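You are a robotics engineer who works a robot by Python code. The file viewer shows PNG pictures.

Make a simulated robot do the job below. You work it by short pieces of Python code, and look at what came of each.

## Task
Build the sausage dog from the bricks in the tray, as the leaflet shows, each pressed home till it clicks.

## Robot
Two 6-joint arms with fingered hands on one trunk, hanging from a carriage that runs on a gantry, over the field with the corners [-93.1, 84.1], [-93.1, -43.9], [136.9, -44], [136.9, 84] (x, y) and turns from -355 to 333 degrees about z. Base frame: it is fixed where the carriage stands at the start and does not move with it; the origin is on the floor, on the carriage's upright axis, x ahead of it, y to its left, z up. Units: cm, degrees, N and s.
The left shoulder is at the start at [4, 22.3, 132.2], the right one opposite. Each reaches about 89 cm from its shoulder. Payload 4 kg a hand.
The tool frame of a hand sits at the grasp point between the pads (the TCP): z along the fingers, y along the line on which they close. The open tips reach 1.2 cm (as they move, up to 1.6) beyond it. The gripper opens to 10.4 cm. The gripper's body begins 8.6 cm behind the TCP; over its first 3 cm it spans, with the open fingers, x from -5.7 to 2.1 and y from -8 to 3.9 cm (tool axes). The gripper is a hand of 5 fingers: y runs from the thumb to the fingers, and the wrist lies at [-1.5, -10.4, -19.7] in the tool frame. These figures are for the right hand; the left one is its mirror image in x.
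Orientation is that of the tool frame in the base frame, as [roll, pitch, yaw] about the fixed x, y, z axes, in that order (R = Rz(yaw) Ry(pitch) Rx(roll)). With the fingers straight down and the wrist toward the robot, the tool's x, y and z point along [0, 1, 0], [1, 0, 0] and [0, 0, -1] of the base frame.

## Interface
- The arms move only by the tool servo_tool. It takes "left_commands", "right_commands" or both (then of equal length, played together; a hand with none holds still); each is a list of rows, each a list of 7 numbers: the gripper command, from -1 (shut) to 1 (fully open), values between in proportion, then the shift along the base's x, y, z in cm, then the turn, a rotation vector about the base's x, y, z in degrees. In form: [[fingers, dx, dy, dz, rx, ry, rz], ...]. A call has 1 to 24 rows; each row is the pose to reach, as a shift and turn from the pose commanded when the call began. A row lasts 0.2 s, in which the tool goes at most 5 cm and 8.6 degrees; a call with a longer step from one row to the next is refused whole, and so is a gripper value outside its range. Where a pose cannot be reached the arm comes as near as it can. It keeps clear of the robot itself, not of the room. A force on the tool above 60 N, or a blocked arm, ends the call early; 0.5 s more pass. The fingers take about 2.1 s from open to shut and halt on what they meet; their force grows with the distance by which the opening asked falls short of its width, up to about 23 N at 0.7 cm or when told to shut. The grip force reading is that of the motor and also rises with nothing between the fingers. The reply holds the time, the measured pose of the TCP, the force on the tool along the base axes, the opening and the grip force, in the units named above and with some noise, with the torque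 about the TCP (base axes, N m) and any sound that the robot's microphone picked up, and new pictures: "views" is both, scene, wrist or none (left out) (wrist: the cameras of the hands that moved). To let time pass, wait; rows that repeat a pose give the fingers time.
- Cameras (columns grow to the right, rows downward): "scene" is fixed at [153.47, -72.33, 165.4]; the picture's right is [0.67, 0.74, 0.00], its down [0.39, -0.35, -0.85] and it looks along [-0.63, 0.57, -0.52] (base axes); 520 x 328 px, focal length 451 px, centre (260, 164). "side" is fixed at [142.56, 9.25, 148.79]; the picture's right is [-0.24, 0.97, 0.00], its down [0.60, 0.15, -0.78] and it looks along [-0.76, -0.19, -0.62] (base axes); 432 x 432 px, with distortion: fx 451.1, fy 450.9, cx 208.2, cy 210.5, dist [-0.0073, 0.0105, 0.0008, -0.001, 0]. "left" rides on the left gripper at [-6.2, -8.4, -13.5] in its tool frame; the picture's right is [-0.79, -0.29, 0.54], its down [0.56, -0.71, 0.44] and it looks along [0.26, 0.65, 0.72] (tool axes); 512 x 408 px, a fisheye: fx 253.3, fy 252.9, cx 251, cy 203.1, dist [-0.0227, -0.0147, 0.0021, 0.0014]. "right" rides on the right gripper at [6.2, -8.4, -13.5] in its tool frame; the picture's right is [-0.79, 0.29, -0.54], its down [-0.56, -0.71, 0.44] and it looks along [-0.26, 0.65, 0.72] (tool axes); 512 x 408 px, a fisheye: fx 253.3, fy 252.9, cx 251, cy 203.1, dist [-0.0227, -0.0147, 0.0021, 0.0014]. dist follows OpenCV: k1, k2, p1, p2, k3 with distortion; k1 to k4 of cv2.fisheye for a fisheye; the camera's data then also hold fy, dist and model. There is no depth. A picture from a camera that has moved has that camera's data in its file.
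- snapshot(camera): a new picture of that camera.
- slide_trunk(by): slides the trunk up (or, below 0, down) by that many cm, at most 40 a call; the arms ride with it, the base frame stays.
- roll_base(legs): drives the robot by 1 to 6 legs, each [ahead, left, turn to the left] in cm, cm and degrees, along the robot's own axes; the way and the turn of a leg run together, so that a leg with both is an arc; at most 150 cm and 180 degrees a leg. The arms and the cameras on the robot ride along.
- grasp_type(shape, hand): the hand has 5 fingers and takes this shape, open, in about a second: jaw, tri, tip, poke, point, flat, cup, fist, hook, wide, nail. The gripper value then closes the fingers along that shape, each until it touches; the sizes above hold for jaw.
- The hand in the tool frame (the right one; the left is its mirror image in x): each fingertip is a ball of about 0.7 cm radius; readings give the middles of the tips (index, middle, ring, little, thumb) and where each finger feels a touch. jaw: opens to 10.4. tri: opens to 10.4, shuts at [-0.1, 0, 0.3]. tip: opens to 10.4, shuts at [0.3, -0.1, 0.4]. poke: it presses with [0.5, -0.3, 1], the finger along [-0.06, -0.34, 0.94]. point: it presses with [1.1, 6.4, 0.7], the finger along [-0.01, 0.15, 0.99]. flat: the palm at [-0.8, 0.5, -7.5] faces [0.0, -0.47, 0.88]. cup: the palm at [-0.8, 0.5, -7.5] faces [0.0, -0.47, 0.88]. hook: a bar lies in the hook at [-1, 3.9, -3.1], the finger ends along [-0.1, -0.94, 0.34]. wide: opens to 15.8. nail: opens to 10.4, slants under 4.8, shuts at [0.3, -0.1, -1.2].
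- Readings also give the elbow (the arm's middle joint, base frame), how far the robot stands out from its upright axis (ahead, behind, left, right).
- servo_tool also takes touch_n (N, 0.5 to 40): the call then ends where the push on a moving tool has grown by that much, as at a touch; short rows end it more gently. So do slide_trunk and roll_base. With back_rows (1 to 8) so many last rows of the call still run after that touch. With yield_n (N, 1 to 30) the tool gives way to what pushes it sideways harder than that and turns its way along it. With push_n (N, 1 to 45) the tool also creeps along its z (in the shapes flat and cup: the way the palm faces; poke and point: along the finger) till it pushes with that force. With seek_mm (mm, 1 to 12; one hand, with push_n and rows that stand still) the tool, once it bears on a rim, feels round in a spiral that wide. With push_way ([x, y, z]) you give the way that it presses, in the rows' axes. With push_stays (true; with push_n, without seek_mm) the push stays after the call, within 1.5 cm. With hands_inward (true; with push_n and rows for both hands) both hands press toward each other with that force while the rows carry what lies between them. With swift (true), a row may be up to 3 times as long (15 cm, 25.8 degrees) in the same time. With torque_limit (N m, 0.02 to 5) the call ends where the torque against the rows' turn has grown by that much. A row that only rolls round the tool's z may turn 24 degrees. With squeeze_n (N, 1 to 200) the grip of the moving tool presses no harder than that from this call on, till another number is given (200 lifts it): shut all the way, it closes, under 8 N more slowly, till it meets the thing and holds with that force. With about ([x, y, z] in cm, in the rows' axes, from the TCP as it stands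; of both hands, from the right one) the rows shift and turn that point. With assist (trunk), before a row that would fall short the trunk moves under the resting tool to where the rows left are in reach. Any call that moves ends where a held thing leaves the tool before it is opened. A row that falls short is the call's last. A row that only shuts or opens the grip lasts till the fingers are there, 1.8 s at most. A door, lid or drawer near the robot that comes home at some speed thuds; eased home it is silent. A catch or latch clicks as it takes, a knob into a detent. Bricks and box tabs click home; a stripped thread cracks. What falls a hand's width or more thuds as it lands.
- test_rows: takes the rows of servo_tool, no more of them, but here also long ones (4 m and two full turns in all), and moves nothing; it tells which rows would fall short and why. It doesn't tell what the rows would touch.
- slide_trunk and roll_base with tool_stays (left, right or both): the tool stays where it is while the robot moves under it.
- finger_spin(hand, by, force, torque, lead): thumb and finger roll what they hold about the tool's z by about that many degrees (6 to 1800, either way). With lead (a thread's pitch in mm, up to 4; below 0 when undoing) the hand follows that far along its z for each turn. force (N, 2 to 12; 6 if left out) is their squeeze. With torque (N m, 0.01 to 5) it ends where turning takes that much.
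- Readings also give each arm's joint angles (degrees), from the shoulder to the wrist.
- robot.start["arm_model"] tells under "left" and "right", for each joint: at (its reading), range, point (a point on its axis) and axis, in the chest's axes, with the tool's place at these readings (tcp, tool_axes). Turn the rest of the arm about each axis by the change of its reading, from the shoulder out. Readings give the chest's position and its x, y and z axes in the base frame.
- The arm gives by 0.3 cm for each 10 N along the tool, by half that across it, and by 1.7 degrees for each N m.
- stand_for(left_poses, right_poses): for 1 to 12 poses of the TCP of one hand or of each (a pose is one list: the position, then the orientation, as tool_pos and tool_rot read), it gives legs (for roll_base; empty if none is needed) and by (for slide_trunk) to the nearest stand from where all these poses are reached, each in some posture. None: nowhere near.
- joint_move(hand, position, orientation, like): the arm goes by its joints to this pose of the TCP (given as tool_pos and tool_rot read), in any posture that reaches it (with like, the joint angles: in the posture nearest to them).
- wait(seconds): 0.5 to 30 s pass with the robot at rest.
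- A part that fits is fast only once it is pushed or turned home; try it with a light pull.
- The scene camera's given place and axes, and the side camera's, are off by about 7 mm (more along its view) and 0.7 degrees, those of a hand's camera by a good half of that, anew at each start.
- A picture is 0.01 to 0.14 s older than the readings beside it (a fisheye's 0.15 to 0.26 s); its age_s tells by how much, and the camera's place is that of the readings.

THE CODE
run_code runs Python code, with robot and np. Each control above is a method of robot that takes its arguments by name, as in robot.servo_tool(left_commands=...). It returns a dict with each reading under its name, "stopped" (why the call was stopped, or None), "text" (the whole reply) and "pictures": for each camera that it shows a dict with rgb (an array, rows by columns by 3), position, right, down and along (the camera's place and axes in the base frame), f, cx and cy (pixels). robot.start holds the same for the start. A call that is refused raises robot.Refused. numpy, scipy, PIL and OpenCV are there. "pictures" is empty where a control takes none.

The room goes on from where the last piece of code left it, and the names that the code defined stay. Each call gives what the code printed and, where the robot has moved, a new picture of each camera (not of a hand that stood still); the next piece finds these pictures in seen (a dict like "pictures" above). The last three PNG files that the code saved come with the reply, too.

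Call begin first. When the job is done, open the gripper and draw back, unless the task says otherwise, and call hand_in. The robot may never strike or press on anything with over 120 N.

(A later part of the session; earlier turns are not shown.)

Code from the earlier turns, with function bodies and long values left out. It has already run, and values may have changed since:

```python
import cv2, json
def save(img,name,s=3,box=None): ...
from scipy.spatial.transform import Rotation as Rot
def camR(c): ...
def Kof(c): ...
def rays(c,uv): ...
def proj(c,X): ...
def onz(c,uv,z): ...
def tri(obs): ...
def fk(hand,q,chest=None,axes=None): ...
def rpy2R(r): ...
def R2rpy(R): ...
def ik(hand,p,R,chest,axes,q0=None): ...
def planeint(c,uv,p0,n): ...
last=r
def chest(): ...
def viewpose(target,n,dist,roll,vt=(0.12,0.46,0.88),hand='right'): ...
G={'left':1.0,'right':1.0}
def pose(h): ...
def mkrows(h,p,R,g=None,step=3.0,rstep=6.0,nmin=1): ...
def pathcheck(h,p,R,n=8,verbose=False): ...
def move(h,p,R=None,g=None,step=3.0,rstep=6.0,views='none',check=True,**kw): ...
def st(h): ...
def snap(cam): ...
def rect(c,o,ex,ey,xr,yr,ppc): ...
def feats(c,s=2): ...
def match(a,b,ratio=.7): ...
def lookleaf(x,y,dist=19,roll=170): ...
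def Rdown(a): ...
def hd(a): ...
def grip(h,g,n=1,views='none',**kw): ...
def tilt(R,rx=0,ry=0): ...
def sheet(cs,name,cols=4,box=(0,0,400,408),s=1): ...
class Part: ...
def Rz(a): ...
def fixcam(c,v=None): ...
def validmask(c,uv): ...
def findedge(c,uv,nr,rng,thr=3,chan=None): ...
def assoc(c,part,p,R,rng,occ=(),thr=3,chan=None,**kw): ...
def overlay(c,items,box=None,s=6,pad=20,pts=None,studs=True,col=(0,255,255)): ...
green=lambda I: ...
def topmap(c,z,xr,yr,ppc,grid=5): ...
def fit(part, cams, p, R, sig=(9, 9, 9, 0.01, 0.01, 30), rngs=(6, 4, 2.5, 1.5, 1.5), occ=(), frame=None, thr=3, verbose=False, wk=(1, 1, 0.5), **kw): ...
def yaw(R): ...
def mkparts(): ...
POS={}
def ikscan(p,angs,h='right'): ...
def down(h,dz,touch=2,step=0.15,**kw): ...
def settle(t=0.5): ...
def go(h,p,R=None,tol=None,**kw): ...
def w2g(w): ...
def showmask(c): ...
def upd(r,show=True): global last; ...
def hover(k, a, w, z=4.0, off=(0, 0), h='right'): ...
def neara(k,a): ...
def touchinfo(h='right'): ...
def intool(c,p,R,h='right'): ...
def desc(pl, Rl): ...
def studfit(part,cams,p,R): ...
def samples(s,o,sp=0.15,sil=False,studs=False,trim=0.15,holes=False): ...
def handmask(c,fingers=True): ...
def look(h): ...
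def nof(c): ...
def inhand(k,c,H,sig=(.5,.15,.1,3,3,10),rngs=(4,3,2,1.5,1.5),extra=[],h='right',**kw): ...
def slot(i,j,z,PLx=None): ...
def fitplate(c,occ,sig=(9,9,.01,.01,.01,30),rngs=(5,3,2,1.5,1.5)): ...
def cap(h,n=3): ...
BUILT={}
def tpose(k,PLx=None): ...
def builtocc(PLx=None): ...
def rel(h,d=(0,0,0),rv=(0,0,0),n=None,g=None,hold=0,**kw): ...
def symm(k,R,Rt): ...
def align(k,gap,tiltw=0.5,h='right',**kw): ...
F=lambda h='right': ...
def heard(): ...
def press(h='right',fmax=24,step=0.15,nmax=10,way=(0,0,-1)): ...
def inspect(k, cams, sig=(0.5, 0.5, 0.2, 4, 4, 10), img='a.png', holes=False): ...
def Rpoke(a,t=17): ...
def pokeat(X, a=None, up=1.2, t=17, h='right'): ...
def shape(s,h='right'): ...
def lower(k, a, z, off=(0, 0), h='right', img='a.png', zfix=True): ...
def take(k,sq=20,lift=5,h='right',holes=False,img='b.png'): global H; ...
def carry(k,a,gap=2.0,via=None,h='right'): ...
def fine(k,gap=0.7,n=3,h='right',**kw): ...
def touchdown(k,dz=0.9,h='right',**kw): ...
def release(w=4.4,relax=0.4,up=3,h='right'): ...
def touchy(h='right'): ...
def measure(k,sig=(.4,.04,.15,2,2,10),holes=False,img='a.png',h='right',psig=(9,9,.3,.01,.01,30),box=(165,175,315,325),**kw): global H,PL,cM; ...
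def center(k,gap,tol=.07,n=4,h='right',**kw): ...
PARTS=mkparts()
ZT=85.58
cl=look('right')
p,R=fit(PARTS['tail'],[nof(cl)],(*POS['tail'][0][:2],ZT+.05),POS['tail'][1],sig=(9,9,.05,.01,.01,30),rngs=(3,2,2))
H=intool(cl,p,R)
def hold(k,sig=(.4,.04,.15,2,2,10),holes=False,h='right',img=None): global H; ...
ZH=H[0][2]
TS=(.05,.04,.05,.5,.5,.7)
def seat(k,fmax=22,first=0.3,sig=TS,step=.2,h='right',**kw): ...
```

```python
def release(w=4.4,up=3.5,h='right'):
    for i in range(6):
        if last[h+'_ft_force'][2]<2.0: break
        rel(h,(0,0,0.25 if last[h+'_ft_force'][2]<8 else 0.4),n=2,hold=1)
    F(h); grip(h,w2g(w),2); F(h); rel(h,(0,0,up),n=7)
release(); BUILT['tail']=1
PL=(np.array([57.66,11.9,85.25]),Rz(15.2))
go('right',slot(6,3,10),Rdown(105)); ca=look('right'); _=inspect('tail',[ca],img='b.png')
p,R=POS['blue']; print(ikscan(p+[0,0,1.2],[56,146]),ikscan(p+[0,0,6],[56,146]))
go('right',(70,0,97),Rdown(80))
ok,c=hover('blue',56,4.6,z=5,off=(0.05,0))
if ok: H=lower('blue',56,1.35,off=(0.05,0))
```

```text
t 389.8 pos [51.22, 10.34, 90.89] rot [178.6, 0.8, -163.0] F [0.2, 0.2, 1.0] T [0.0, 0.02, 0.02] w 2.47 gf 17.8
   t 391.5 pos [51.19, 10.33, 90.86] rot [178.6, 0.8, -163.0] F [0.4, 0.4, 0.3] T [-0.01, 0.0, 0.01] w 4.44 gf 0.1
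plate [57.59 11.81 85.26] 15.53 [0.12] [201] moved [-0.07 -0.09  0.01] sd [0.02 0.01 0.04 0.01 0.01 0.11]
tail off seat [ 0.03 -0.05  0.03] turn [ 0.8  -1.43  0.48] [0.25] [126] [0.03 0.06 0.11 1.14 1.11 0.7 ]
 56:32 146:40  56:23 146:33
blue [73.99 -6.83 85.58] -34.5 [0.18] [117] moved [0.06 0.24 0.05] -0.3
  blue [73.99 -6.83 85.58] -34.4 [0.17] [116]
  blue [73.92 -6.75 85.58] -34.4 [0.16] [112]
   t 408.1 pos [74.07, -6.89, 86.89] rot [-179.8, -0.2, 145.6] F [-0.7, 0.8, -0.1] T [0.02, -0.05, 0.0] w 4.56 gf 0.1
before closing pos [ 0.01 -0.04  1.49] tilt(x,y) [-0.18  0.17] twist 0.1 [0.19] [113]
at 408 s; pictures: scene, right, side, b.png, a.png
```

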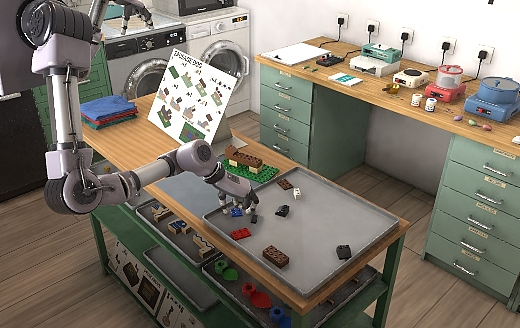

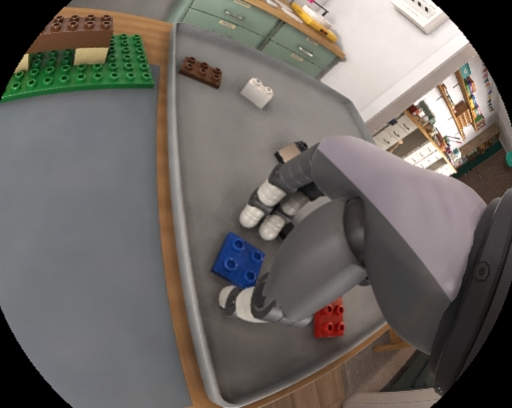

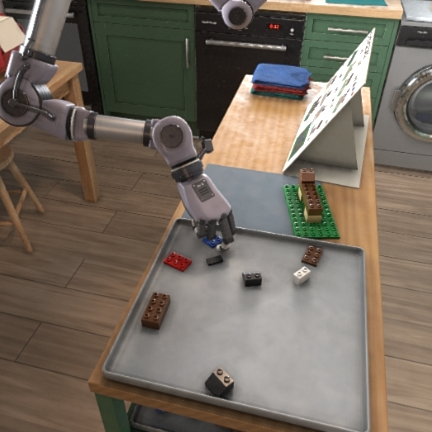

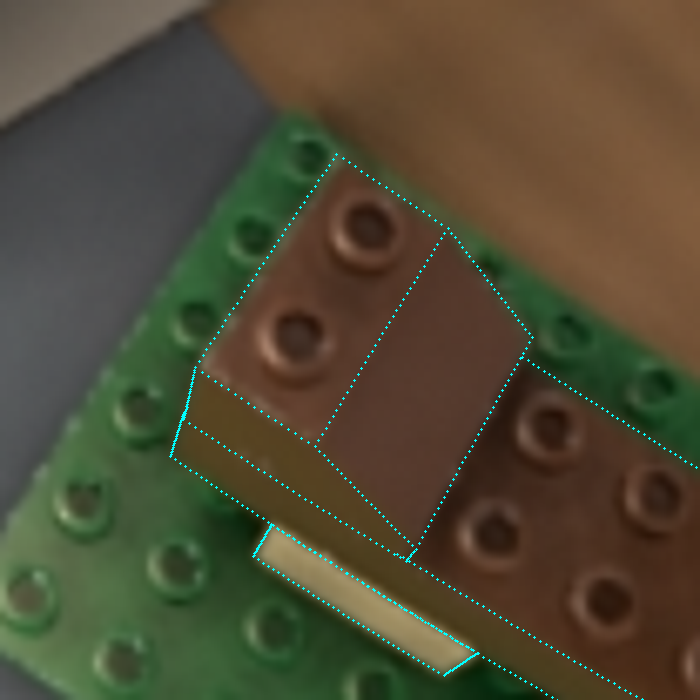

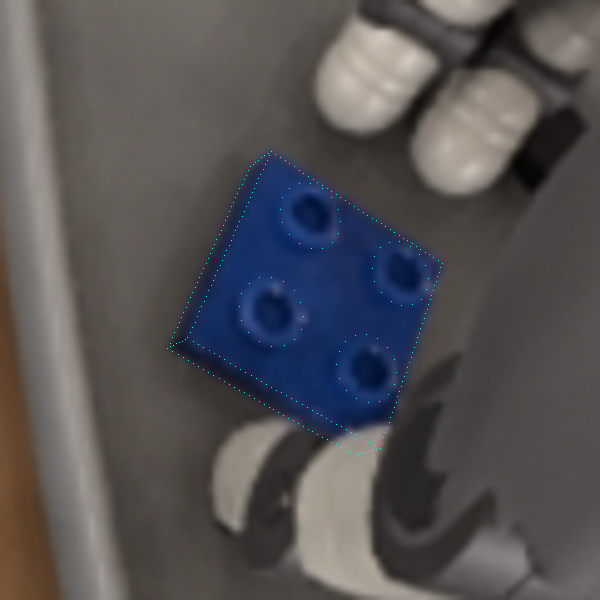

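```python
def floor(f=3.5,h='right'):
    for i in range(8):
        rel(h,[0,0,-0.12],n=1,hold=3); fz=last.get(h+'_mean force',last[h+'_ft_force'])[2]
        if fz>f: break
    F(h); touchinfo(h)
def takeflat(k,sq=10,h='right',img='b.png'):
    global H,ZH
    grip(h,-1,2,squeeze_n=5); F(h); touchinfo(h)
    grip(h,-1,2,squeeze_n=sq); F(h); touchinfo(h)
    rel(h,(0,0,1.5),n=6); F(h); touchinfo(h)
    rel(h,(0,0,3.5),n=5); F(h); touchinfo(h)
    ZH=1.05; hold(k,sig=(.4,.06,.2,5,5,10),h=h,img=img)
grip('right',w2g(4.0),2)
floor()
cl=look('right'); p,R=fit(PARTS['blue'],[nof(cl)],(*POS['blue'][0][:2],ZT+.05),POS['blue'][1],sig=(9,9,.05,.01,.01,30),rngs=(3,2,2)); H=intool(cl,p,R); print(desc(*H),fit.med)
takeflat('blue')
```

```text
t 412.6 pos [74.04, -6.62, 86.71] rot [-179.9, -0.3, 145.7] F [1.8, -0.1, 7.1] T [-0.01, 0.02, -0.04] w 4.07 gf 0.1
  tips [[0.83, 2.67, 0.44], [-0.98, 2.67, 0.37], [-2.65, -0.7, -5.49], [-4.22, -0.93, -6.19], [-0.02, -2.7, 0.29]] touch [[1.2, 2.69, 1.24], None, None, None, [0.4, -3.22, 1.22]]
pos [-0.06 -0.12  1.14] tilt(x,y) [-0.32  0.04] twist 0.1 [0.25]
   t 414.1 pos [73.89, -6.64, 86.81] rot [-179.8, -0.5, 145.8] F [-0.1, -0.1, 8.8] T [0.01, 0.08, 0.0] w 2.67 gf 0.0
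  tips [[0.64, 1.95, 0.38], [-1.03, 1.84, 0.42], [-2.65, -0.7, -5.49], [-4.22, -0.93, -6.19], [-0.13, -2.52, 0.35]] touch [[1.04, 1.99, 1.2], [-0.92, 1.33, 0.54], None, None, [0.17, -2.61, 1.05]]
   t 414.8 pos [73.92, -6.63, 86.79] rot [-179.9, -0.5, 145.8] F [-0.9, -0.5, 7.0] T [-0.06, 0.11, 0.01] w 2.5 gf 5.1
  tips [[0.7, 1.74, 0.41], [-0.93, 1.81, 0.42], [-2.61, -0.73, -5.89], [-4.22, -0.89, -6.48], [-0.04, -2.26, 0.29]] touch [[0.95, 1.47, 0.86], [-0.99, 1.38, 0.59], None, None, [0.05, -2.13, 0.79]]
  >> 416.4 stopped in row 6 (right hand): the held thing left the tool; the commanded pose is now the measured one
   t 416.4 pos [74.03, -6.65, 87.53] rot [-179.8, -0.2, 145.8] F [-0.4, -0.1, 1.2] T [-0.04, -0.01, -0.01] w 0.93 gf 0.1
  tips [[0.57, 1.18, 0.35], [-1.02, 1.27, 0.41], [-2.59, -0.64, -5.41], [-4.2, -0.9, -6.26], [0.0, -1.25, 0.36]] touch [None, [-0.85, 0.91, 1.18], None, None, [-0.55, -1.48, 1.11]]
   t 417.9 pos [74.2, -6.68, 91.15] rot [-179.9, -0.2, 145.8] F [0.4, -0.1, -0.2] T [0.02, 0.01, 0.01] w 0.0 gf 9.9
  tips [[0.63, 0.42, 0.39], [-1.05, 0.15, 0.38], [-2.66, -0.72, -5.94], [-4.17, -0.94, -6.49], [0.02, -0.38, 0.18]] touch None
hand pos [-0.26 -0.28  1.04] tilt(x,y) [-4.71 -3.43] twist 12.9 ty -0.285 [0.48] [58] [0.04 0.05 0.1  1.58 2.71 0.75]
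at 418 s; pictures: scene, right, side, b.png
```

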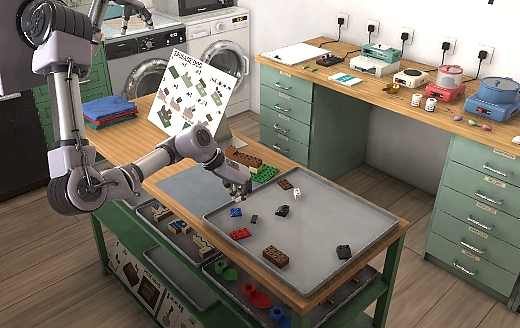

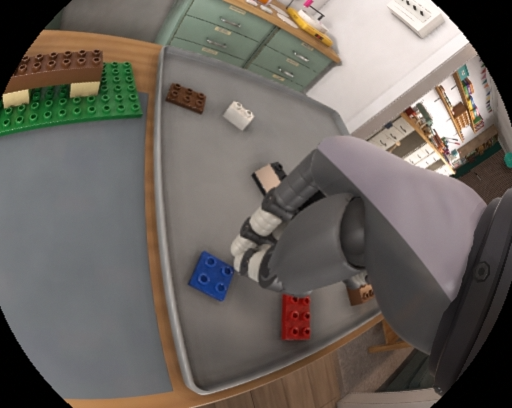

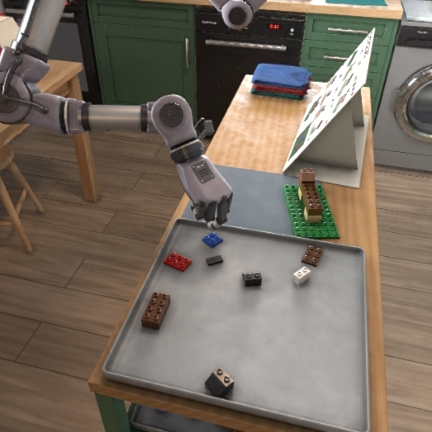

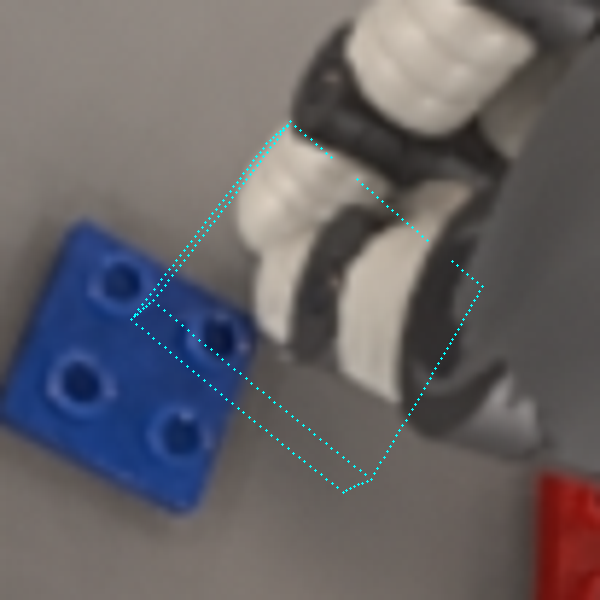

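```python
ok,c=hover('blue',56,4.0,z=4,off=(0.1,0.1))
print(ok)
if ok:
    H=lower('blue',56,1.35,off=(0.1,0.1),img=None)
    floor(f=1.5)
    grip('right',-1,3,squeeze_n=3); settle(1); F(); touchinfo()
    for i in range(4):
        rel('right',(0,0,0.2),n=2,hold=1); F(); touchinfo()
        if last.get('stopped'): break
    ZH=1.2; hold('blue',sig=(.4,.1,.3,6,6,10),img='b.png')
```

```text
blue [73.79 -6.98 85.58] -32.3 [0.12] [107] moved [-0.13 -0.23  0.  ] 2.1
True
  blue [73.79 -6.98 85.58] -32.3 [0.12] [108]
  blue [73.85 -7.04 85.58] -32.6 [0.22] [104]
   t 428.5 pos [73.88, -6.98, 86.73] rot [-179.8, 0.0, 147.6] F [-0.3, -0.8, 0.3] T [-0.01, 0.01, 0.01] w 3.7 gf 0.0
before closing pos [-0.07  0.07  1.29] tilt(x,y) [-0.09  0.13] twist 0.2 [0.23] [109]
   t 430.7 pos [73.89, -6.88, 86.77] rot [180.0, -0.1, 147.6] F [0.1, -0.4, 1.2] T [0.04, -0.03, -0.04] w 4.25 gf 0.8
  tips [[0.77, 2.83, 0.22], [-0.99, 2.7, 0.29], [-2.66, -0.81, -5.63], [-4.18, -0.98, -6.19], [-0.01, -2.72, 0.25]] touch [None, [-1.03, 2.54, 1.07], None, None, [0.46, -3.12, 1.13]]
   t 432.8 pos [73.89, -6.85, 86.82] rot [-179.9, -0.1, 147.6] F [-0.5, 1.6, 4.4] T [0.01, 0.0, 0.02] w 2.84 gf 2.9
  tips [[0.77, 2.22, 0.38], [-1.12, 2.09, 0.42], [-2.72, -0.59, -5.98], [-4.12, -0.93, -6.67], [0.01, -2.07, 0.36]] touch [[0.88, 2.0, 0.91], [-1.04, 1.51, 0.67], None, None, [0.07, -1.66, 0.67]]
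   t 433.4 pos [73.82, -6.94, 86.79] rot [-179.8, -0.1, 147.6] F [-1.7, -0.1, 1.2] T [0.01, 0.0, 0.01] w 2.84 gf 3.3
  tips [[0.83, 2.26, 0.41], [-1.05, 2.13, 0.34], [-2.72, -0.59, -5.98], [-4.12, -0.93, -6.67], [0.01, -2.07, 0.36]] touch [[0.79, 1.71, 0.65], [-1.07, 1.59, 0.66], None, None, [0.02, -1.52, 0.67]]
   t 434.5 pos [73.86, -6.87, 87.02] rot [-179.9, -0.1, 147.6] F [1.2, 0.3, 1.5] T [0.04, -0.02, -0.01] w 2.5 gf 2.5
  tips [[0.75, 2.08, 0.48], [-1.01, 1.87, 0.34], [-2.72, -0.59, -5.98], [-4.12, -0.93, -6.67], [0.0, -1.76, 0.34]] touch [[0.86, 1.55, 0.89], [-1.01, 1.5, 0.74], None, None, [0.01, -1.48, 0.92]]
   t 435.2 pos [73.82, -6.89, 87.17] rot [-179.8, -0.1, 147.6] F [-0.4, 0.8, 0.3] T [0.01, 0.01, 0.02] w 2.41 gf 3.3
  tips [[0.63, 1.86, 0.31], [-1.0, 1.77, 0.33], [-2.72, -0.59, -5.98], [-4.12, -0.93, -6.67], [-0.07, -1.65, 0.17]] touch [None, [-0.56, 1.45, 1.09], None, None, [-0.25, -1.32, 0.79]]
  >> 436.4 stopped in row 3 (right hand): the held thing left the tool; the commanded pose is now the measured one
   t 436.4 pos [73.8, -6.82, 87.44] rot [-179.9, -0.1, 147.6] F [-0.1, -0.2, 3.4] T [-0.01, 0.02, 0.0] w 0.89 gf 1.1
  tips [[0.69, 1.4, 0.51], [-1.04, 1.29, 0.36], [-2.52, -0.7, -5.5], [-4.09, -0.99, -6.2], [0.04, -1.44, 0.29]] touch [[0.62, 0.96, 0.94], None, None, None, [-0.1, -1.27, 0.93]]
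hand pos [ 0.01 -0.11  1.27] tilt(x,y) [-2.97 -2.97] twist 5.4 ty -0.11500000000000003 [0.26] [72] [0.05 0.08 0.13 1.84 1.67 0.74]
at 437 s; pictures: scene, right, side, b.png
```

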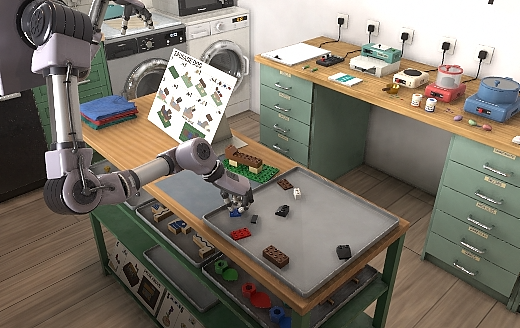

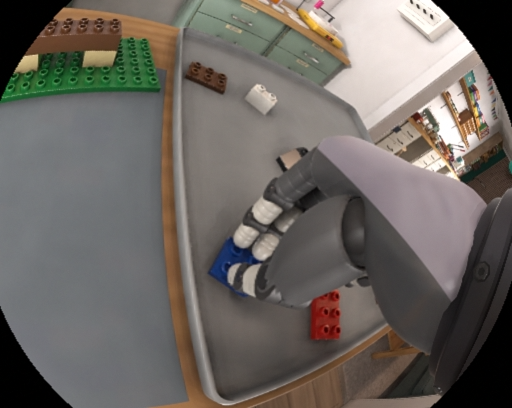

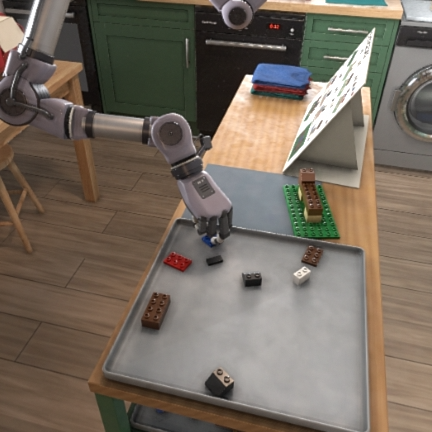

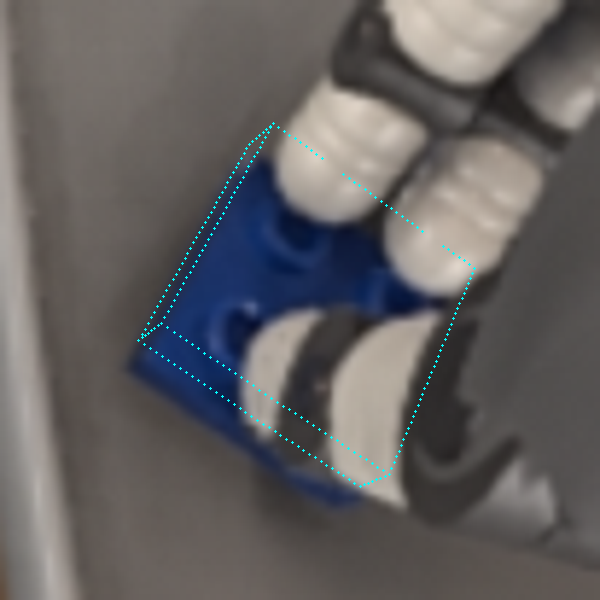

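```python
G['right']=w2g(1.2)
rel('right',(0,0,-0.1),hold=1); F(); touchinfo()
rel('right',(0.8,0.8,0),(0,0,32),n=14); F(); touchinfo()
rel('right',(0,0,4.5),n=8)
shape('nail'); grip('right',w2g(4.2),2); settle(); touchinfo(); F()
def refind(k,c,cands,z=None):
    best=None
    for (x_,y_,a_) in cands:
        p,R=fit(PARTS[k],[c],(x_,y_,ZT),Rz(a_),sig=(9,9,.01,.01,.01,30),rngs=(6,4,2,1.5))
        sc=fit.n[0]/(0.3+(fit.med[0] if fit.med[0] is not None else 9))
        if best is None or sc>best[0]: best=(sc,p,R,fit.med,fit.n)
    print(k,best[1],yaw(best[2]),best[3:]); POS[k]=best[1:3]; return best
c=look('right'); refind('blue',c,[(74.6,-6.2,a) for a in(-32,-20,-10,0)])
save(overlay(showmask(c),[(PARTS['blue'],*POS['blue'])],s=800,pad=60),'a.png',1)
```

```text
t 437.9 pos [73.77, -6.73, 87.47] rot [-179.9, -0.2, 147.5] F [-0.5, 1.0, 4.3] T [-0.04, 0.05, -0.04] w 1.17 gf 0.1
  tips [[0.68, 1.3, 0.37], [-0.98, 1.33, 0.39], [-2.68, -0.62, -5.63], [-4.3, -1.0, -6.22], [0.1, -1.29, 0.27]] touch [None, None, None, None, [-0.05, -1.32, 0.98]]
   t 441.2 pos [74.54, -6.02, 87.41] rot [-179.8, -0.1, 179.7] F [-0.6, -0.3, 4.6] T [-0.08, 0.03, -0.02] w 1.31 gf 0.0
  tips [[0.77, 1.33, 0.38], [-0.98, 1.33, 0.39], [-2.68, -0.62, -5.63], [-4.3, -1.0, -6.22], [0.04, -1.29, 0.33]] touch [None, None, None, None, [0.02, -1.27, 0.92]]
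  tips [[0.86, 2.73, -1.15], [-0.97, -0.35, -4.73], [-2.59, -0.68, -5.5], [-4.21, -0.98, -6.18], [-0.02, -2.93, -1.27]] touch None
   t 446.3 pos [74.7, -6.07, 91.78] rot [-179.9, -0.1, 179.6] F [0.3, 0.2, -0.2] T [0.0, -0.01, -0.02] w 4.11 gf 0.0
blue [75.06 -6.56 85.58] -14.156432654991043 ([0.3], [127])
at 447 s; pictures: scene, right, side, a.png
```

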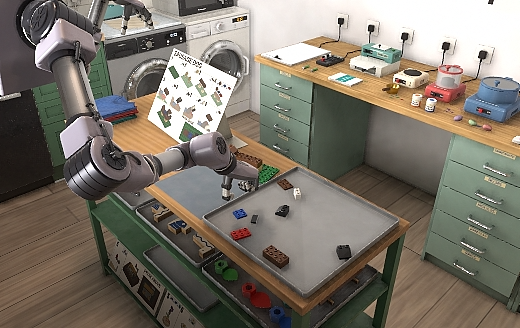

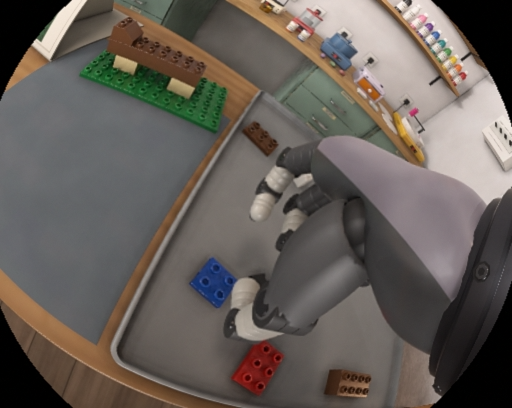

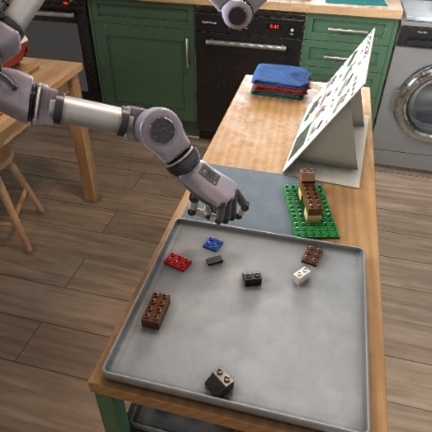

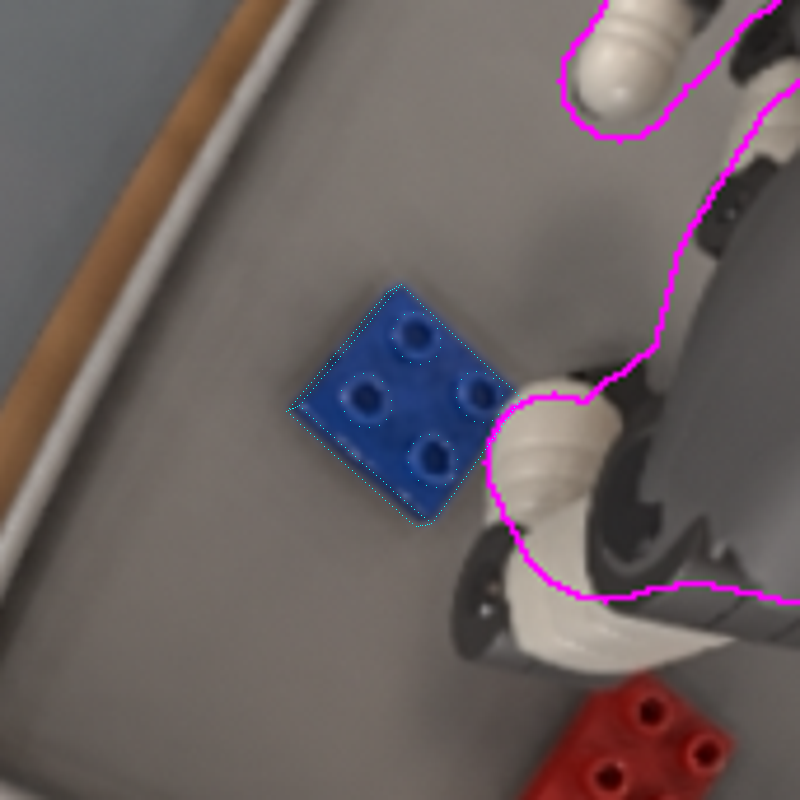

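```python
def handmask(c,fingers=True):
    h=c['hand']; p,R=c[h+'_pose']; tips=c[h+'_tips']; m=np.zeros((408,512),np.uint8); cf=c if c.get('fixed') else fixcam(c)
    poly=np.array([(266,272),(272,248),(290,219),(318,195),(305,160),(322,132),(512,132),(512,408),(400,408),(360,300),(300,326),(262,318),(256,277)],np.int32)
    if h=='left': poly[:,0]=502-poly[:,0]
    cv2.fillPoly(m,[poly],1)
    def caps(a,b,r0,r1):
        for t in np.linspace(0,1,10):
            X=p+R@(a+(b-a)*t); u=proj(cf,X); rad=(r0+(r1-r0)*t)/np.linalg.norm(X-cf['position'])*256
            cv2.circle(m,(int(round(u[0])),int(round(u[1]))),int(rad+1.5),1,-1)
    if fingers:
        for k in range(4):
            if tips[k][2]>-2.5: caps(tips[k],tips[k]+[0,2.6,-3.5],.8,1.0)
    if tips[4][2]<-0.7:
        kn=tips[4]+[0,-2.4,-.6]; caps(tips[4],kn,.8,1.0); caps(kn,np.array([0,-4.5,-6]),1.0,1.2)
    else:
        caps(tips[4]+[0,-.1,0],tips[4]+[0,-0.9,-1.6],.75,1.0); caps(tips[4]+[0,-0.9,-1.6],np.array([0,-3.5,-5]),1.0,1.2)
    return m>0
NO=(-0.42,0.1)
ok,c=hover('blue',76,4.2,z=3.0,off=NO)
if ok:
    H=lower('blue',76,0.3,off=NO); touchinfo()
    floor(f=2.5)
    cl=look('right'); save(overlay(showmask(cl),[(PARTS['blue'],*POS['blue'])],s=700,pad=45),'b.png',1)
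    save(snap('side')['rgb'],'c.png',8,(170,190,260,270))
```

```text
blue [75.08 -6.61 85.58] -14.0 [0.13] [112] moved [ 0.02 -0.06 -0.  ] 0.2
  blue [75.08 -6.61 85.58] -14.0 [0.14] [110]
  blue [75.15 -6.55 85.58] -13.9 [0.13] [115]
   t 457.2 pos [75.58, -6.36, 86.0] rot [179.9, -0.2, 166.2] F [0.4, 0.1, -0.8] T [0.01, -0.03, 0.01] w 4.11 gf 0.0
before closing pos [ 0.45 -0.26  0.33] tilt(x,y) [-0.23 -0.08] twist -0.1 [0.23] [108]
  tips [[0.86, 2.73, -1.15], [-0.97, -0.35, -4.73], [-2.59, -0.68, -5.5], [-4.21, -0.98, -6.18], [-0.02, -2.93, -1.27]] touch None
   t 464.6 pos [75.63, -6.45, 84.83] rot [179.7, -0.3, 166.1] F [-0.6, -0.7, 6.3] T [0.04, 0.05, 0.01] w 4.06 gf 0.0
  tips [[0.86, 2.73, -1.15], [-0.97, -0.35, -4.73], [-2.59, -0.68, -5.5], [-4.21, -0.98, -6.18], [-0.02, -2.93, -1.27]] touch [[1.16, 2.2, -0.52], None, None, None, [0.47, -2.48, -0.52]]
at 465 s; pictures: scene, right, side, a.png, b.png, c.png
```

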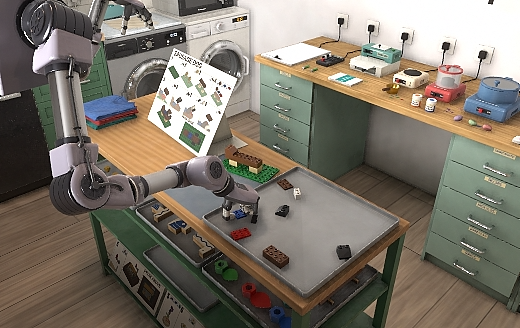

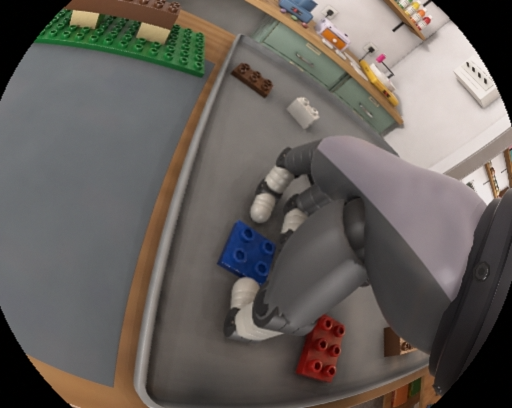

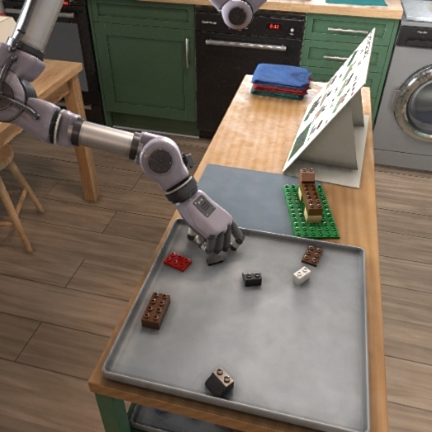

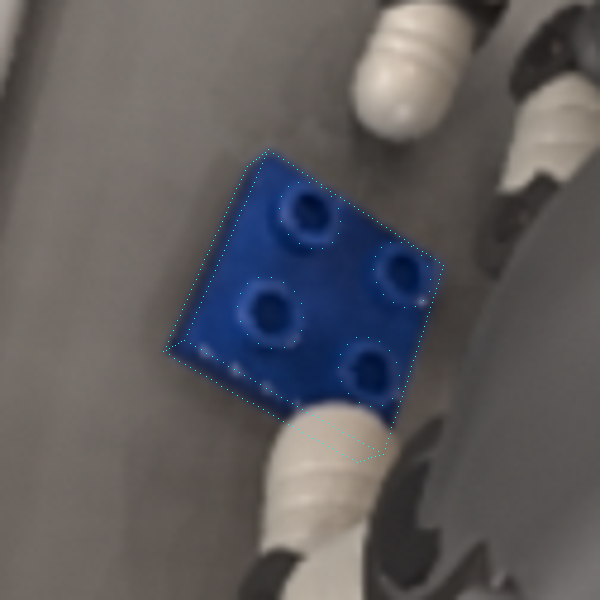

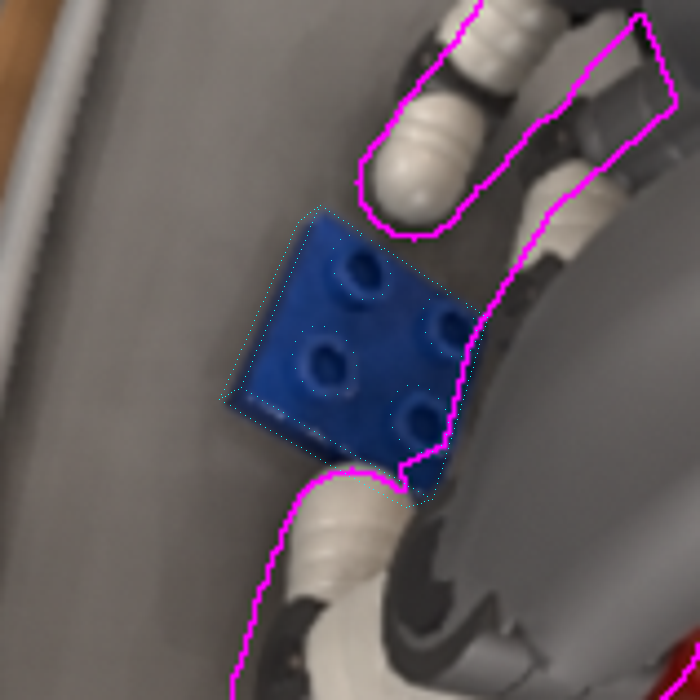

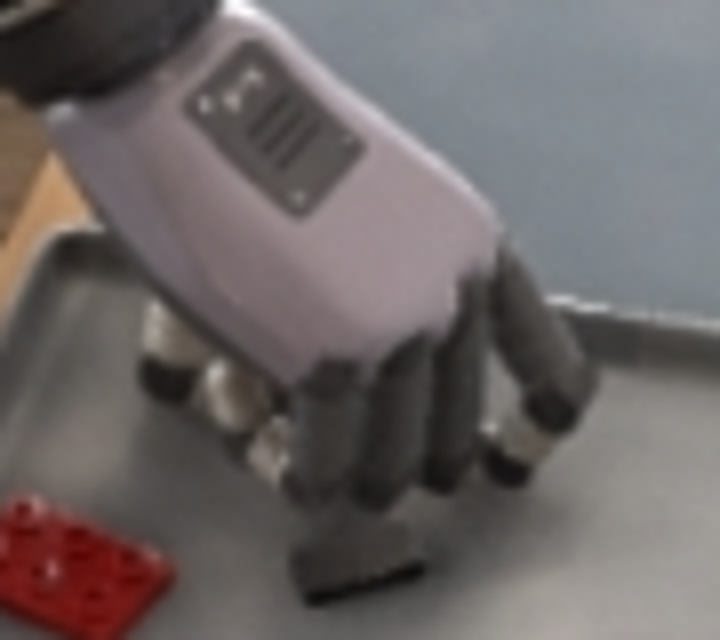

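```python
cl=look('right'); p,R=fit(PARTS['blue'],[nof(cl)],(*POS['blue'][0][:2],ZT),POS['blue'][1],sig=(9,9,.05,.01,.01,30),rngs=(3,2,2)); H=intool(cl,p,R); print(desc(*H),fit.med)
grip('right',-1,3,squeeze_n=5,push_n=3); F(); touchinfo()
settle(1); F(); touchinfo()
for i in range(3):
    rel('right',(0,0,0.4),n=1,hold=1); F(); touchinfo()
    if last.get('stopped'): break
ZH=H[0][2]; hold('blue',sig=(.4,.1,.3,6,6,10),img='b.png')
```

```text
pos [ 0.43 -0.28 -0.52] tilt(x,y) [-0.32 -0.28] twist 0.1 [0.24]
   t 466.9 pos [75.63, -6.44, 84.9] rot [-180.0, -0.3, 166.1] F [-0.3, 0.0, 0.7] T [0.06, 0.02, -0.03] w 3.06 gf 4.9
  tips [[0.75, 2.02, -1.3], [-0.96, -0.4, -4.85], [-2.58, -0.7, -5.53], [-4.22, -0.95, -6.24], [-0.01, -2.4, -1.44]] touch [[0.81, 1.62, -0.85], None, None, None, [0.05, -1.78, -1.09]]
   t 467.9 pos [75.62, -6.44, 84.94] rot [-180.0, -0.3, 166.1] F [-0.6, -1.0, 2.8] T [0.0, 0.03, -0.03] w 2.79 gf 4.4
  tips [[0.86, 1.89, -1.21], [-1.03, -0.27, -5.68], [-2.66, -0.52, -6.42], [-4.14, -0.88, -6.91], [0.03, -2.21, -1.31]] touch [[0.8, 1.38, -1.13], None, None, None, [-0.02, -1.68, -1.02]]
   t 468.4 pos [75.67, -6.33, 85.12] rot [-180.0, -0.2, 166.1] F [0.2, -0.3, 1.7] T [0.02, 0.02, 0.03] w 2.72 gf 4.7
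  tips [[0.86, 1.89, -1.21], [-1.03, -0.27, -5.68], [-2.66, -0.52, -6.42], [-4.14, -0.88, -6.91], [0.03, -2.21, -1.31]] touch [[0.64, 1.43, -0.9], None, None, None, [-0.16, -1.66, -0.81]]
   t 469.0 pos [75.77, -6.24, 85.53] rot [-180.0, -0.2, 166.1] F [1.4, 0.0, 0.6] T [-0.01, 0.0, -0.04] w 2.55 gf 5.1
  tips [[0.8, 1.85, -1.1], [-1.03, -0.27, -5.68], [-2.66, -0.52, -6.42], [-4.33, -0.78, -6.89], [0.03, -2.21, -1.31]] touch [[0.34, 1.43, -0.59], None, None, None, [-0.17, -1.68, -0.58]]
   t 469.5 pos [75.7, -6.39, 85.97] rot [179.9, -0.2, 166.1] F [-0.5, -0.8, -0.3] T [0.02, 0.05, 0.01] w 2.53 gf 5.0
  tips [[0.8, 1.85, -1.1], [-1.03, -0.27, -5.68], [-2.66, -0.52, -6.42], [-4.24, -0.72, -6.98], [0.03, -2.21, -1.31]] touch [[0.27, 1.35, -0.66], None, None, None, [-0.16, -1.7, -0.66]]
hand pos [ 0.4  -0.12 -0.32] tilt(x,y) [-9.98 -9.41] twist -6.3 ty -0.1533333333333333 [0.31] [76] [0.04 0.08 0.13 1.48 1.39 0.65]
at 470 s; pictures: scene, right, side, b.png
```

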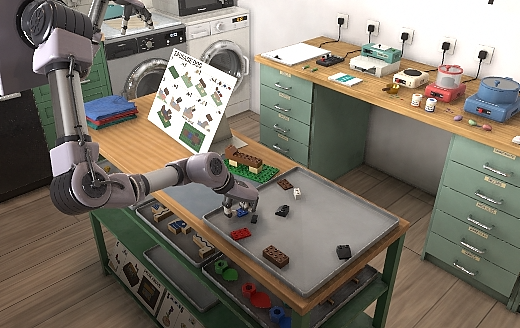

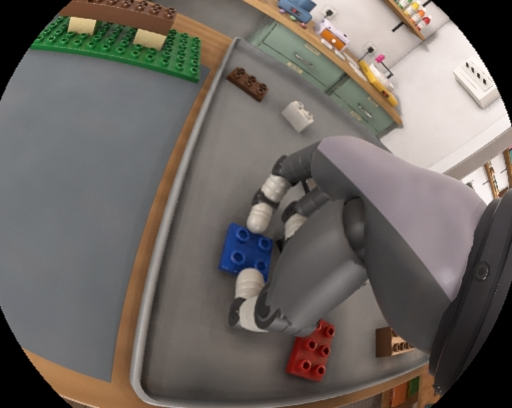

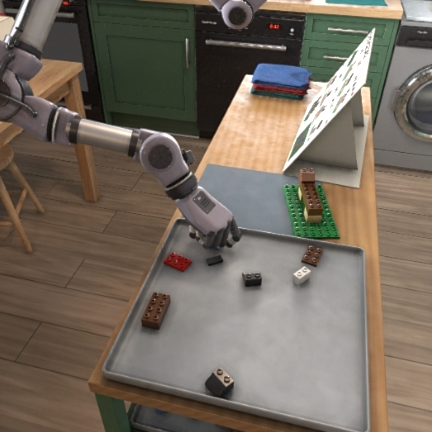

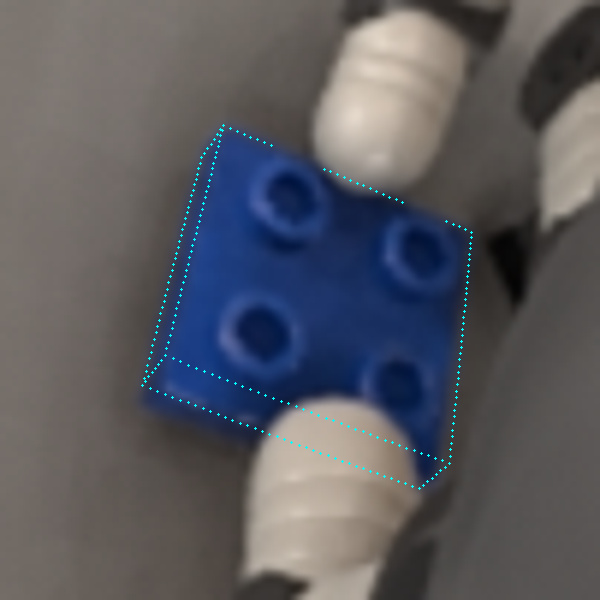

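```python
def multihold(k,zs,tws=(0,),tilts=(0,),sig=(.4,.06,.15,6,6,10),holes=True,h='right',img='b.png',c=None,x0=None):
    global H,ZH
    c=look(h) if c is None else c; ty=touchy(h); q,Q=c[h+'_pose']; out=[]
    tw0=np.degrees(np.arctan2(H[1][1,0],H[1][0,0])); base=Rz(90*round(tw0/90))@np.diag([1,-1,-1.])
    for z in zs:
      for tw in tws:
        for tl in tilts:
            R0=Rot.from_euler('y',tl,degrees=True).as_matrix()@Rz(tw)@base
            p,R=fit(PARTS[k],[nof(c)],q+Q@np.array([H[0][0] if x0 is None else x0,ty if ty is not None else 0,z]),Q@R0,sig=sig,frame=Q,rngs=(4,3,2,1.5,1.5),holes=holes)
            a=fit.A[0]; r=((proj(c,a[0]@R.T+p)-a[1])*a[2]).sum(1); sc=(np.minimum(a[3]/12,1)*np.exp(-r**2/.25)).sum()
            out.append((sc,p,R,fit.med,fit.n))
    out.sort(key=lambda o:-o[0])
    for o in out[:3]: print('  %.0f'%o[0],desc(*intool(c,o[1],o[2],h)),o[3:],'ty',ty)
    _,p,R,_,_=out[0]; H=intool(c,p,R,h); ZH=H[0][2]
    if img: save(overlay(c,[(PARTS[k],p,R)],s=600,pad=20),img,1)
multihold('blue',[-0.2,0.1],[-8,0],[-10,0,10]); F(); touchinfo()
settle(3); multihold('blue',[-0.2,0.1],[-8,0],[0],img='a.png'); F(); touchinfo()
```

```text
66 pos [ 0.37 -0.14 -0.21] tilt(x,y) [-8.05  0.39] twist -7.9 ([0.35], [125]) ty -0.1583333333333333
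  66 pos [ 0.37 -0.14 -0.21] tilt(x,y) [-8.    0.51] twist -7.7 ([0.36], [125]) ty -0.1583333333333333
  65 pos [ 0.37 -0.14 -0.21] tilt(x,y) [-7.26  0.6 ] twist -8.0 ([0.38], [125]) ty -0.1583333333333333
   t 470.7 pos [75.67, -6.42, 85.92] rot [179.9, -0.2, 166.1] F [-0.5, 1.0, -0.2] T [-0.01, 0.01, 0.0] w 2.53 gf 4.5
  tips [[0.8, 1.85, -1.1], [-1.03, -0.27, -5.68], [-2.66, -0.52, -6.42], [-4.24, -0.72, -6.98], [0.03, -2.21, -1.31]] touch [[0.26, 1.39, -0.57], None, None, None, [-0.16, -1.67, -0.53]]
  68 pos [ 0.37 -0.13 -0.19] tilt(x,y) [-7.28  0.73] twist -7.9 ([0.38], [127]) ty -0.1416666666666667
  68 pos [ 0.37 -0.13 -0.19] tilt(x,y) [-7.25  0.77] twist -7.9 ([0.39], [127]) ty -0.1416666666666667
  67 pos [ 0.35 -0.08 -0.11] tilt(x,y) [-6.84  1.18] twist -8.0 ([0.36], [128]) ty -0.1416666666666667
   t 474.3 pos [75.67, -6.42, 85.92] rot [179.9, -0.2, 166.1] F [-0.8, 0.4, -0.1] T [0.01, -0.03, -0.01] w 2.53 gf 4.5
  tips [[0.8, 1.85, -1.1], [-1.03, -0.27, -5.68], [-2.66, -0.52, -6.42], [-4.24, -0.72, -6.98], [0.03, -2.21, -1.31]] touch [[0.32, 1.45, -0.59], None, None, None, [-0.23, -1.72, -0.69]]
at 474 s; pictures: scene, side, b.png, a.png
```

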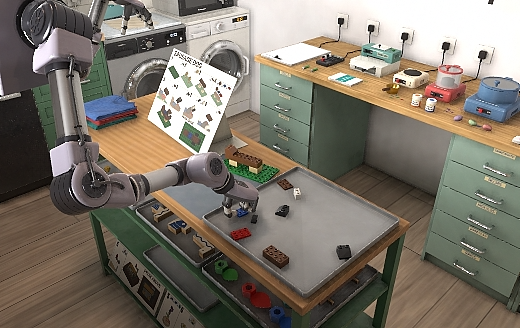

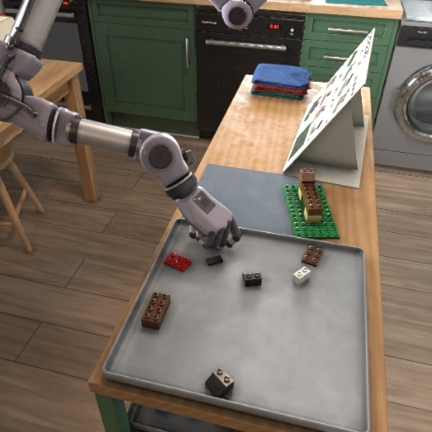

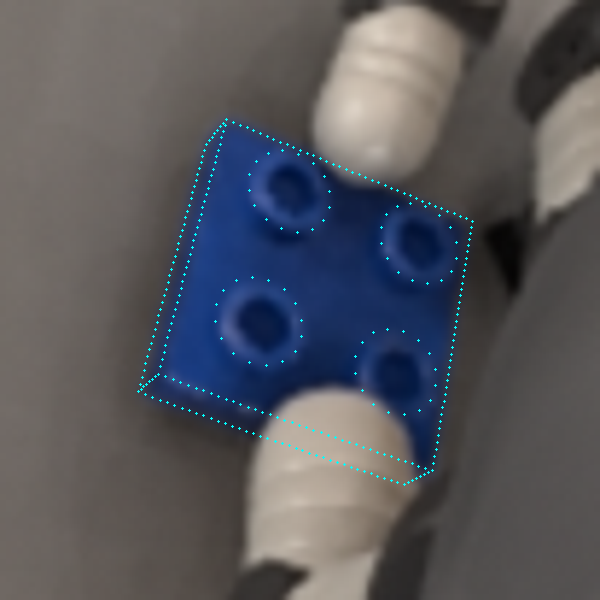

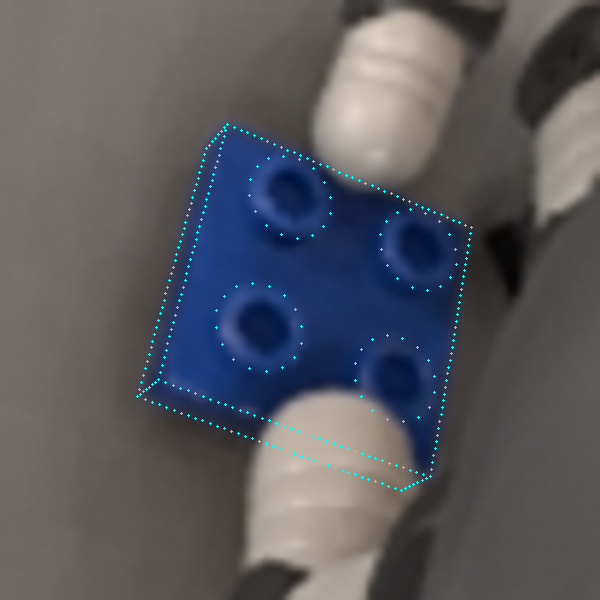

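```python
rel('right',(0,0,3),n=8); F(); touchinfo()
go('right',(63,-3,90),Rdown(100),step=1.2,rstep=3); F(); touchinfo()
multihold('blue',[-0.2,0.1],[-8,0],[-10,0,10]); 
```

```text
t 476.3 pos [75.66, -6.29, 89.1] rot [179.9, -0.2, 166.1] F [-0.8, 0.1, 0.4] T [-0.01, 0.02, -0.03] w 2.53 gf 5.0
  tips [[0.8, 1.85, -1.1], [-1.03, -0.27, -5.68], [-2.66, -0.52, -6.42], [-4.24, -0.72, -6.98], [0.03, -2.21, -1.31]] touch [[0.29, 1.4, -0.56], None, None, None, [-0.18, -1.66, -0.61]]
   t 479.5 pos [62.78, -3.14, 90.0] rot [-179.7, 0.0, -170.2] F [-0.6, -0.1, 0.8] T [0.01, -0.01, 0.02] w 2.56 gf 5.1
  tips [[0.8, 1.85, -1.1], [-1.03, -0.27, -5.68], [-2.66, -0.52, -6.42], [-4.24, -0.72, -6.98], [0.03, -2.21, -1.31]] touch [[0.35, 1.4, -0.56], None, None, None, [-0.28, -1.71, -0.56]]
  81 pos [ 0.36 -0.1  -0.11] tilt(x,y) [-4.62  1.6 ] twist -8.3 ([0.25], [128]) ty -0.15
  81 pos [ 0.38 -0.14 -0.18] tilt(x,y) [-4.49  0.99] twist -8.3 ([0.24], [127]) ty -0.15
  80 pos [ 0.39 -0.14 -0.18] tilt(x,y) [-3.81  1.06] twist -8.4 ([0.25], [127]) ty -0.15
at 480 s; pictures: scene, right, side, b.png
```

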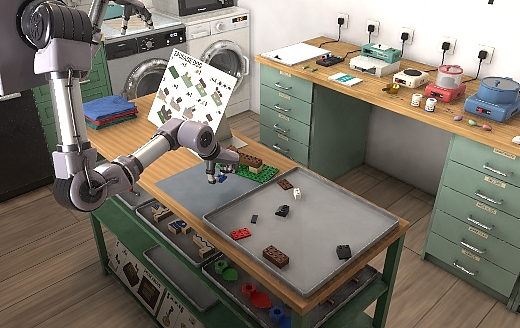

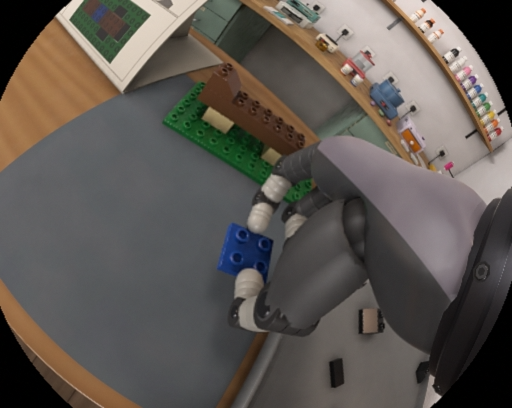

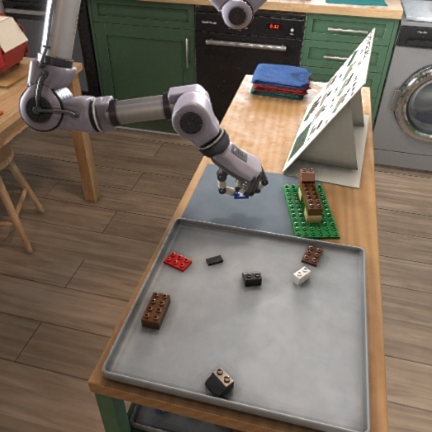

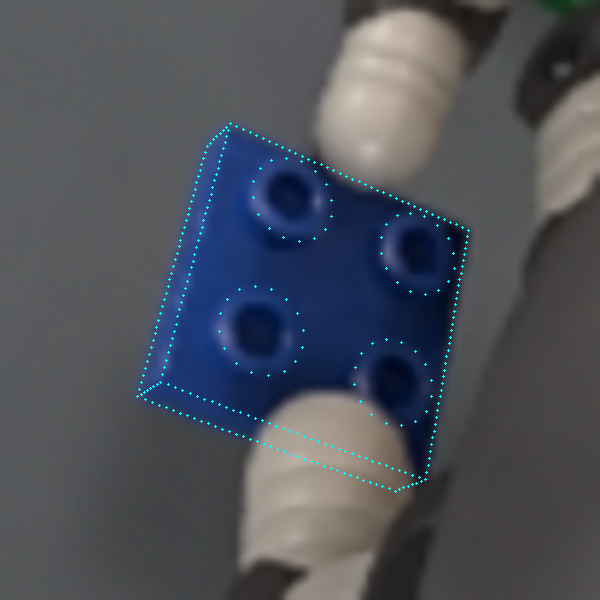

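```python
def carry(k,a,gap=2.0,via=None,h='right',ztop=95,step=3,rstep=6):
    tp,tR=tpose(k); Rg=Rdown(a); Rb=symm(k,Rg@H[1],tR); dR=Rz(yaw(tR)-yaw(Rb)); Rg=dR@Rg
    t=tp-Rg@H[0]
    if via is not None:
        for v in via: go(h,*v,step=step,rstep=rstep)
    go(h,[t[0],t[1],max(t[2]+gap+2,ztop)],Rg,step=step,rstep=rstep); go(h,t+[0,0,gap],Rg,step=1.0)
PL=(np.array([57.62,11.85,85.25]),Rz(15.5))
carry('blue',105,via=[((61,-1,95),Rdown(100))],ztop=94.5,step=1.5,rstep=3); F(); touchinfo()
PS=(.15,.05,.1,3,3,3)
fine('blue',gap=0.9,sig=PS,holes=True); _=center('blue',0.6,sig=PS,holes=True)
```

```text
t 486.3 pos [56.7, 11.44, 91.4] rot [-179.9, 0.4, -173.4] F [0.1, -0.5, 0.5] T [-0.03, 0.0, -0.01] w 2.44 gf 5.0
  tips [[0.79, 1.72, -1.17], [-1.03, -0.27, -5.68], [-2.66, -0.52, -6.42], [-4.24, -0.72, -6.98], [0.03, -2.21, -1.31]] touch [[0.31, 1.44, -0.5], None, None, None, [-0.07, -1.69, -0.67]]
hand pos [ 0.34 -0.12 -0.12] tilt(x,y) [-8.25  0.49] twist -8.3 ty -0.13 med [0.38] n [128] | plate [ 0.13 -0.1   0.05] 15.5 [0.1] 
   TO GO [-0.07  0.04 -1.91] turn [1.02 8.7  0.54]
hand pos [ 0.36 -0.15 -0.19] tilt(x,y) [-10.13  -0.02] twist -7.7 ty -0.18 med [0.37] n [129] | plate [ 0.12 -0.11  0.05] 15.5 [0.1] 
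   TO GO [ 0.1   0.1  -1.01] turn [0.76 4.   0.38]
hand pos [ 0.35 -0.14 -0.16] tilt(x,y) [-10.48  -0.06] twist -7.8 ty -0.14 med [0.42] n [129] | plate [0.11 0.   0.04] 15.4 [0.1] 
   TO GO [ 0.01  0.03 -0.88] turn [0.92 4.42 0.32]
hand pos [ 0.34 -0.13 -0.16] tilt(x,y) [-10.49   0.07] twist -7.7 ty -0.14 med [0.37] n [129] | plate [0.11 0.   0.03] 15.4 [0.11] 
   TO GO [ 0.01  0.02 -0.87] turn [0.8  4.45 0.4 ]
hand pos [ 0.33 -0.12 -0.14] tilt(x,y) [-10.49  -0.03] twist -7.9 ty -0.13 med [0.38] n [129] | plate [-0.08  0.04  0.07] 15.4 [0.11] 
   TO GO [-0.02  0.01 -0.62] turn [0.84 4.3  0.22]
at 491 s; pictures: scene, right, side, a.png
```

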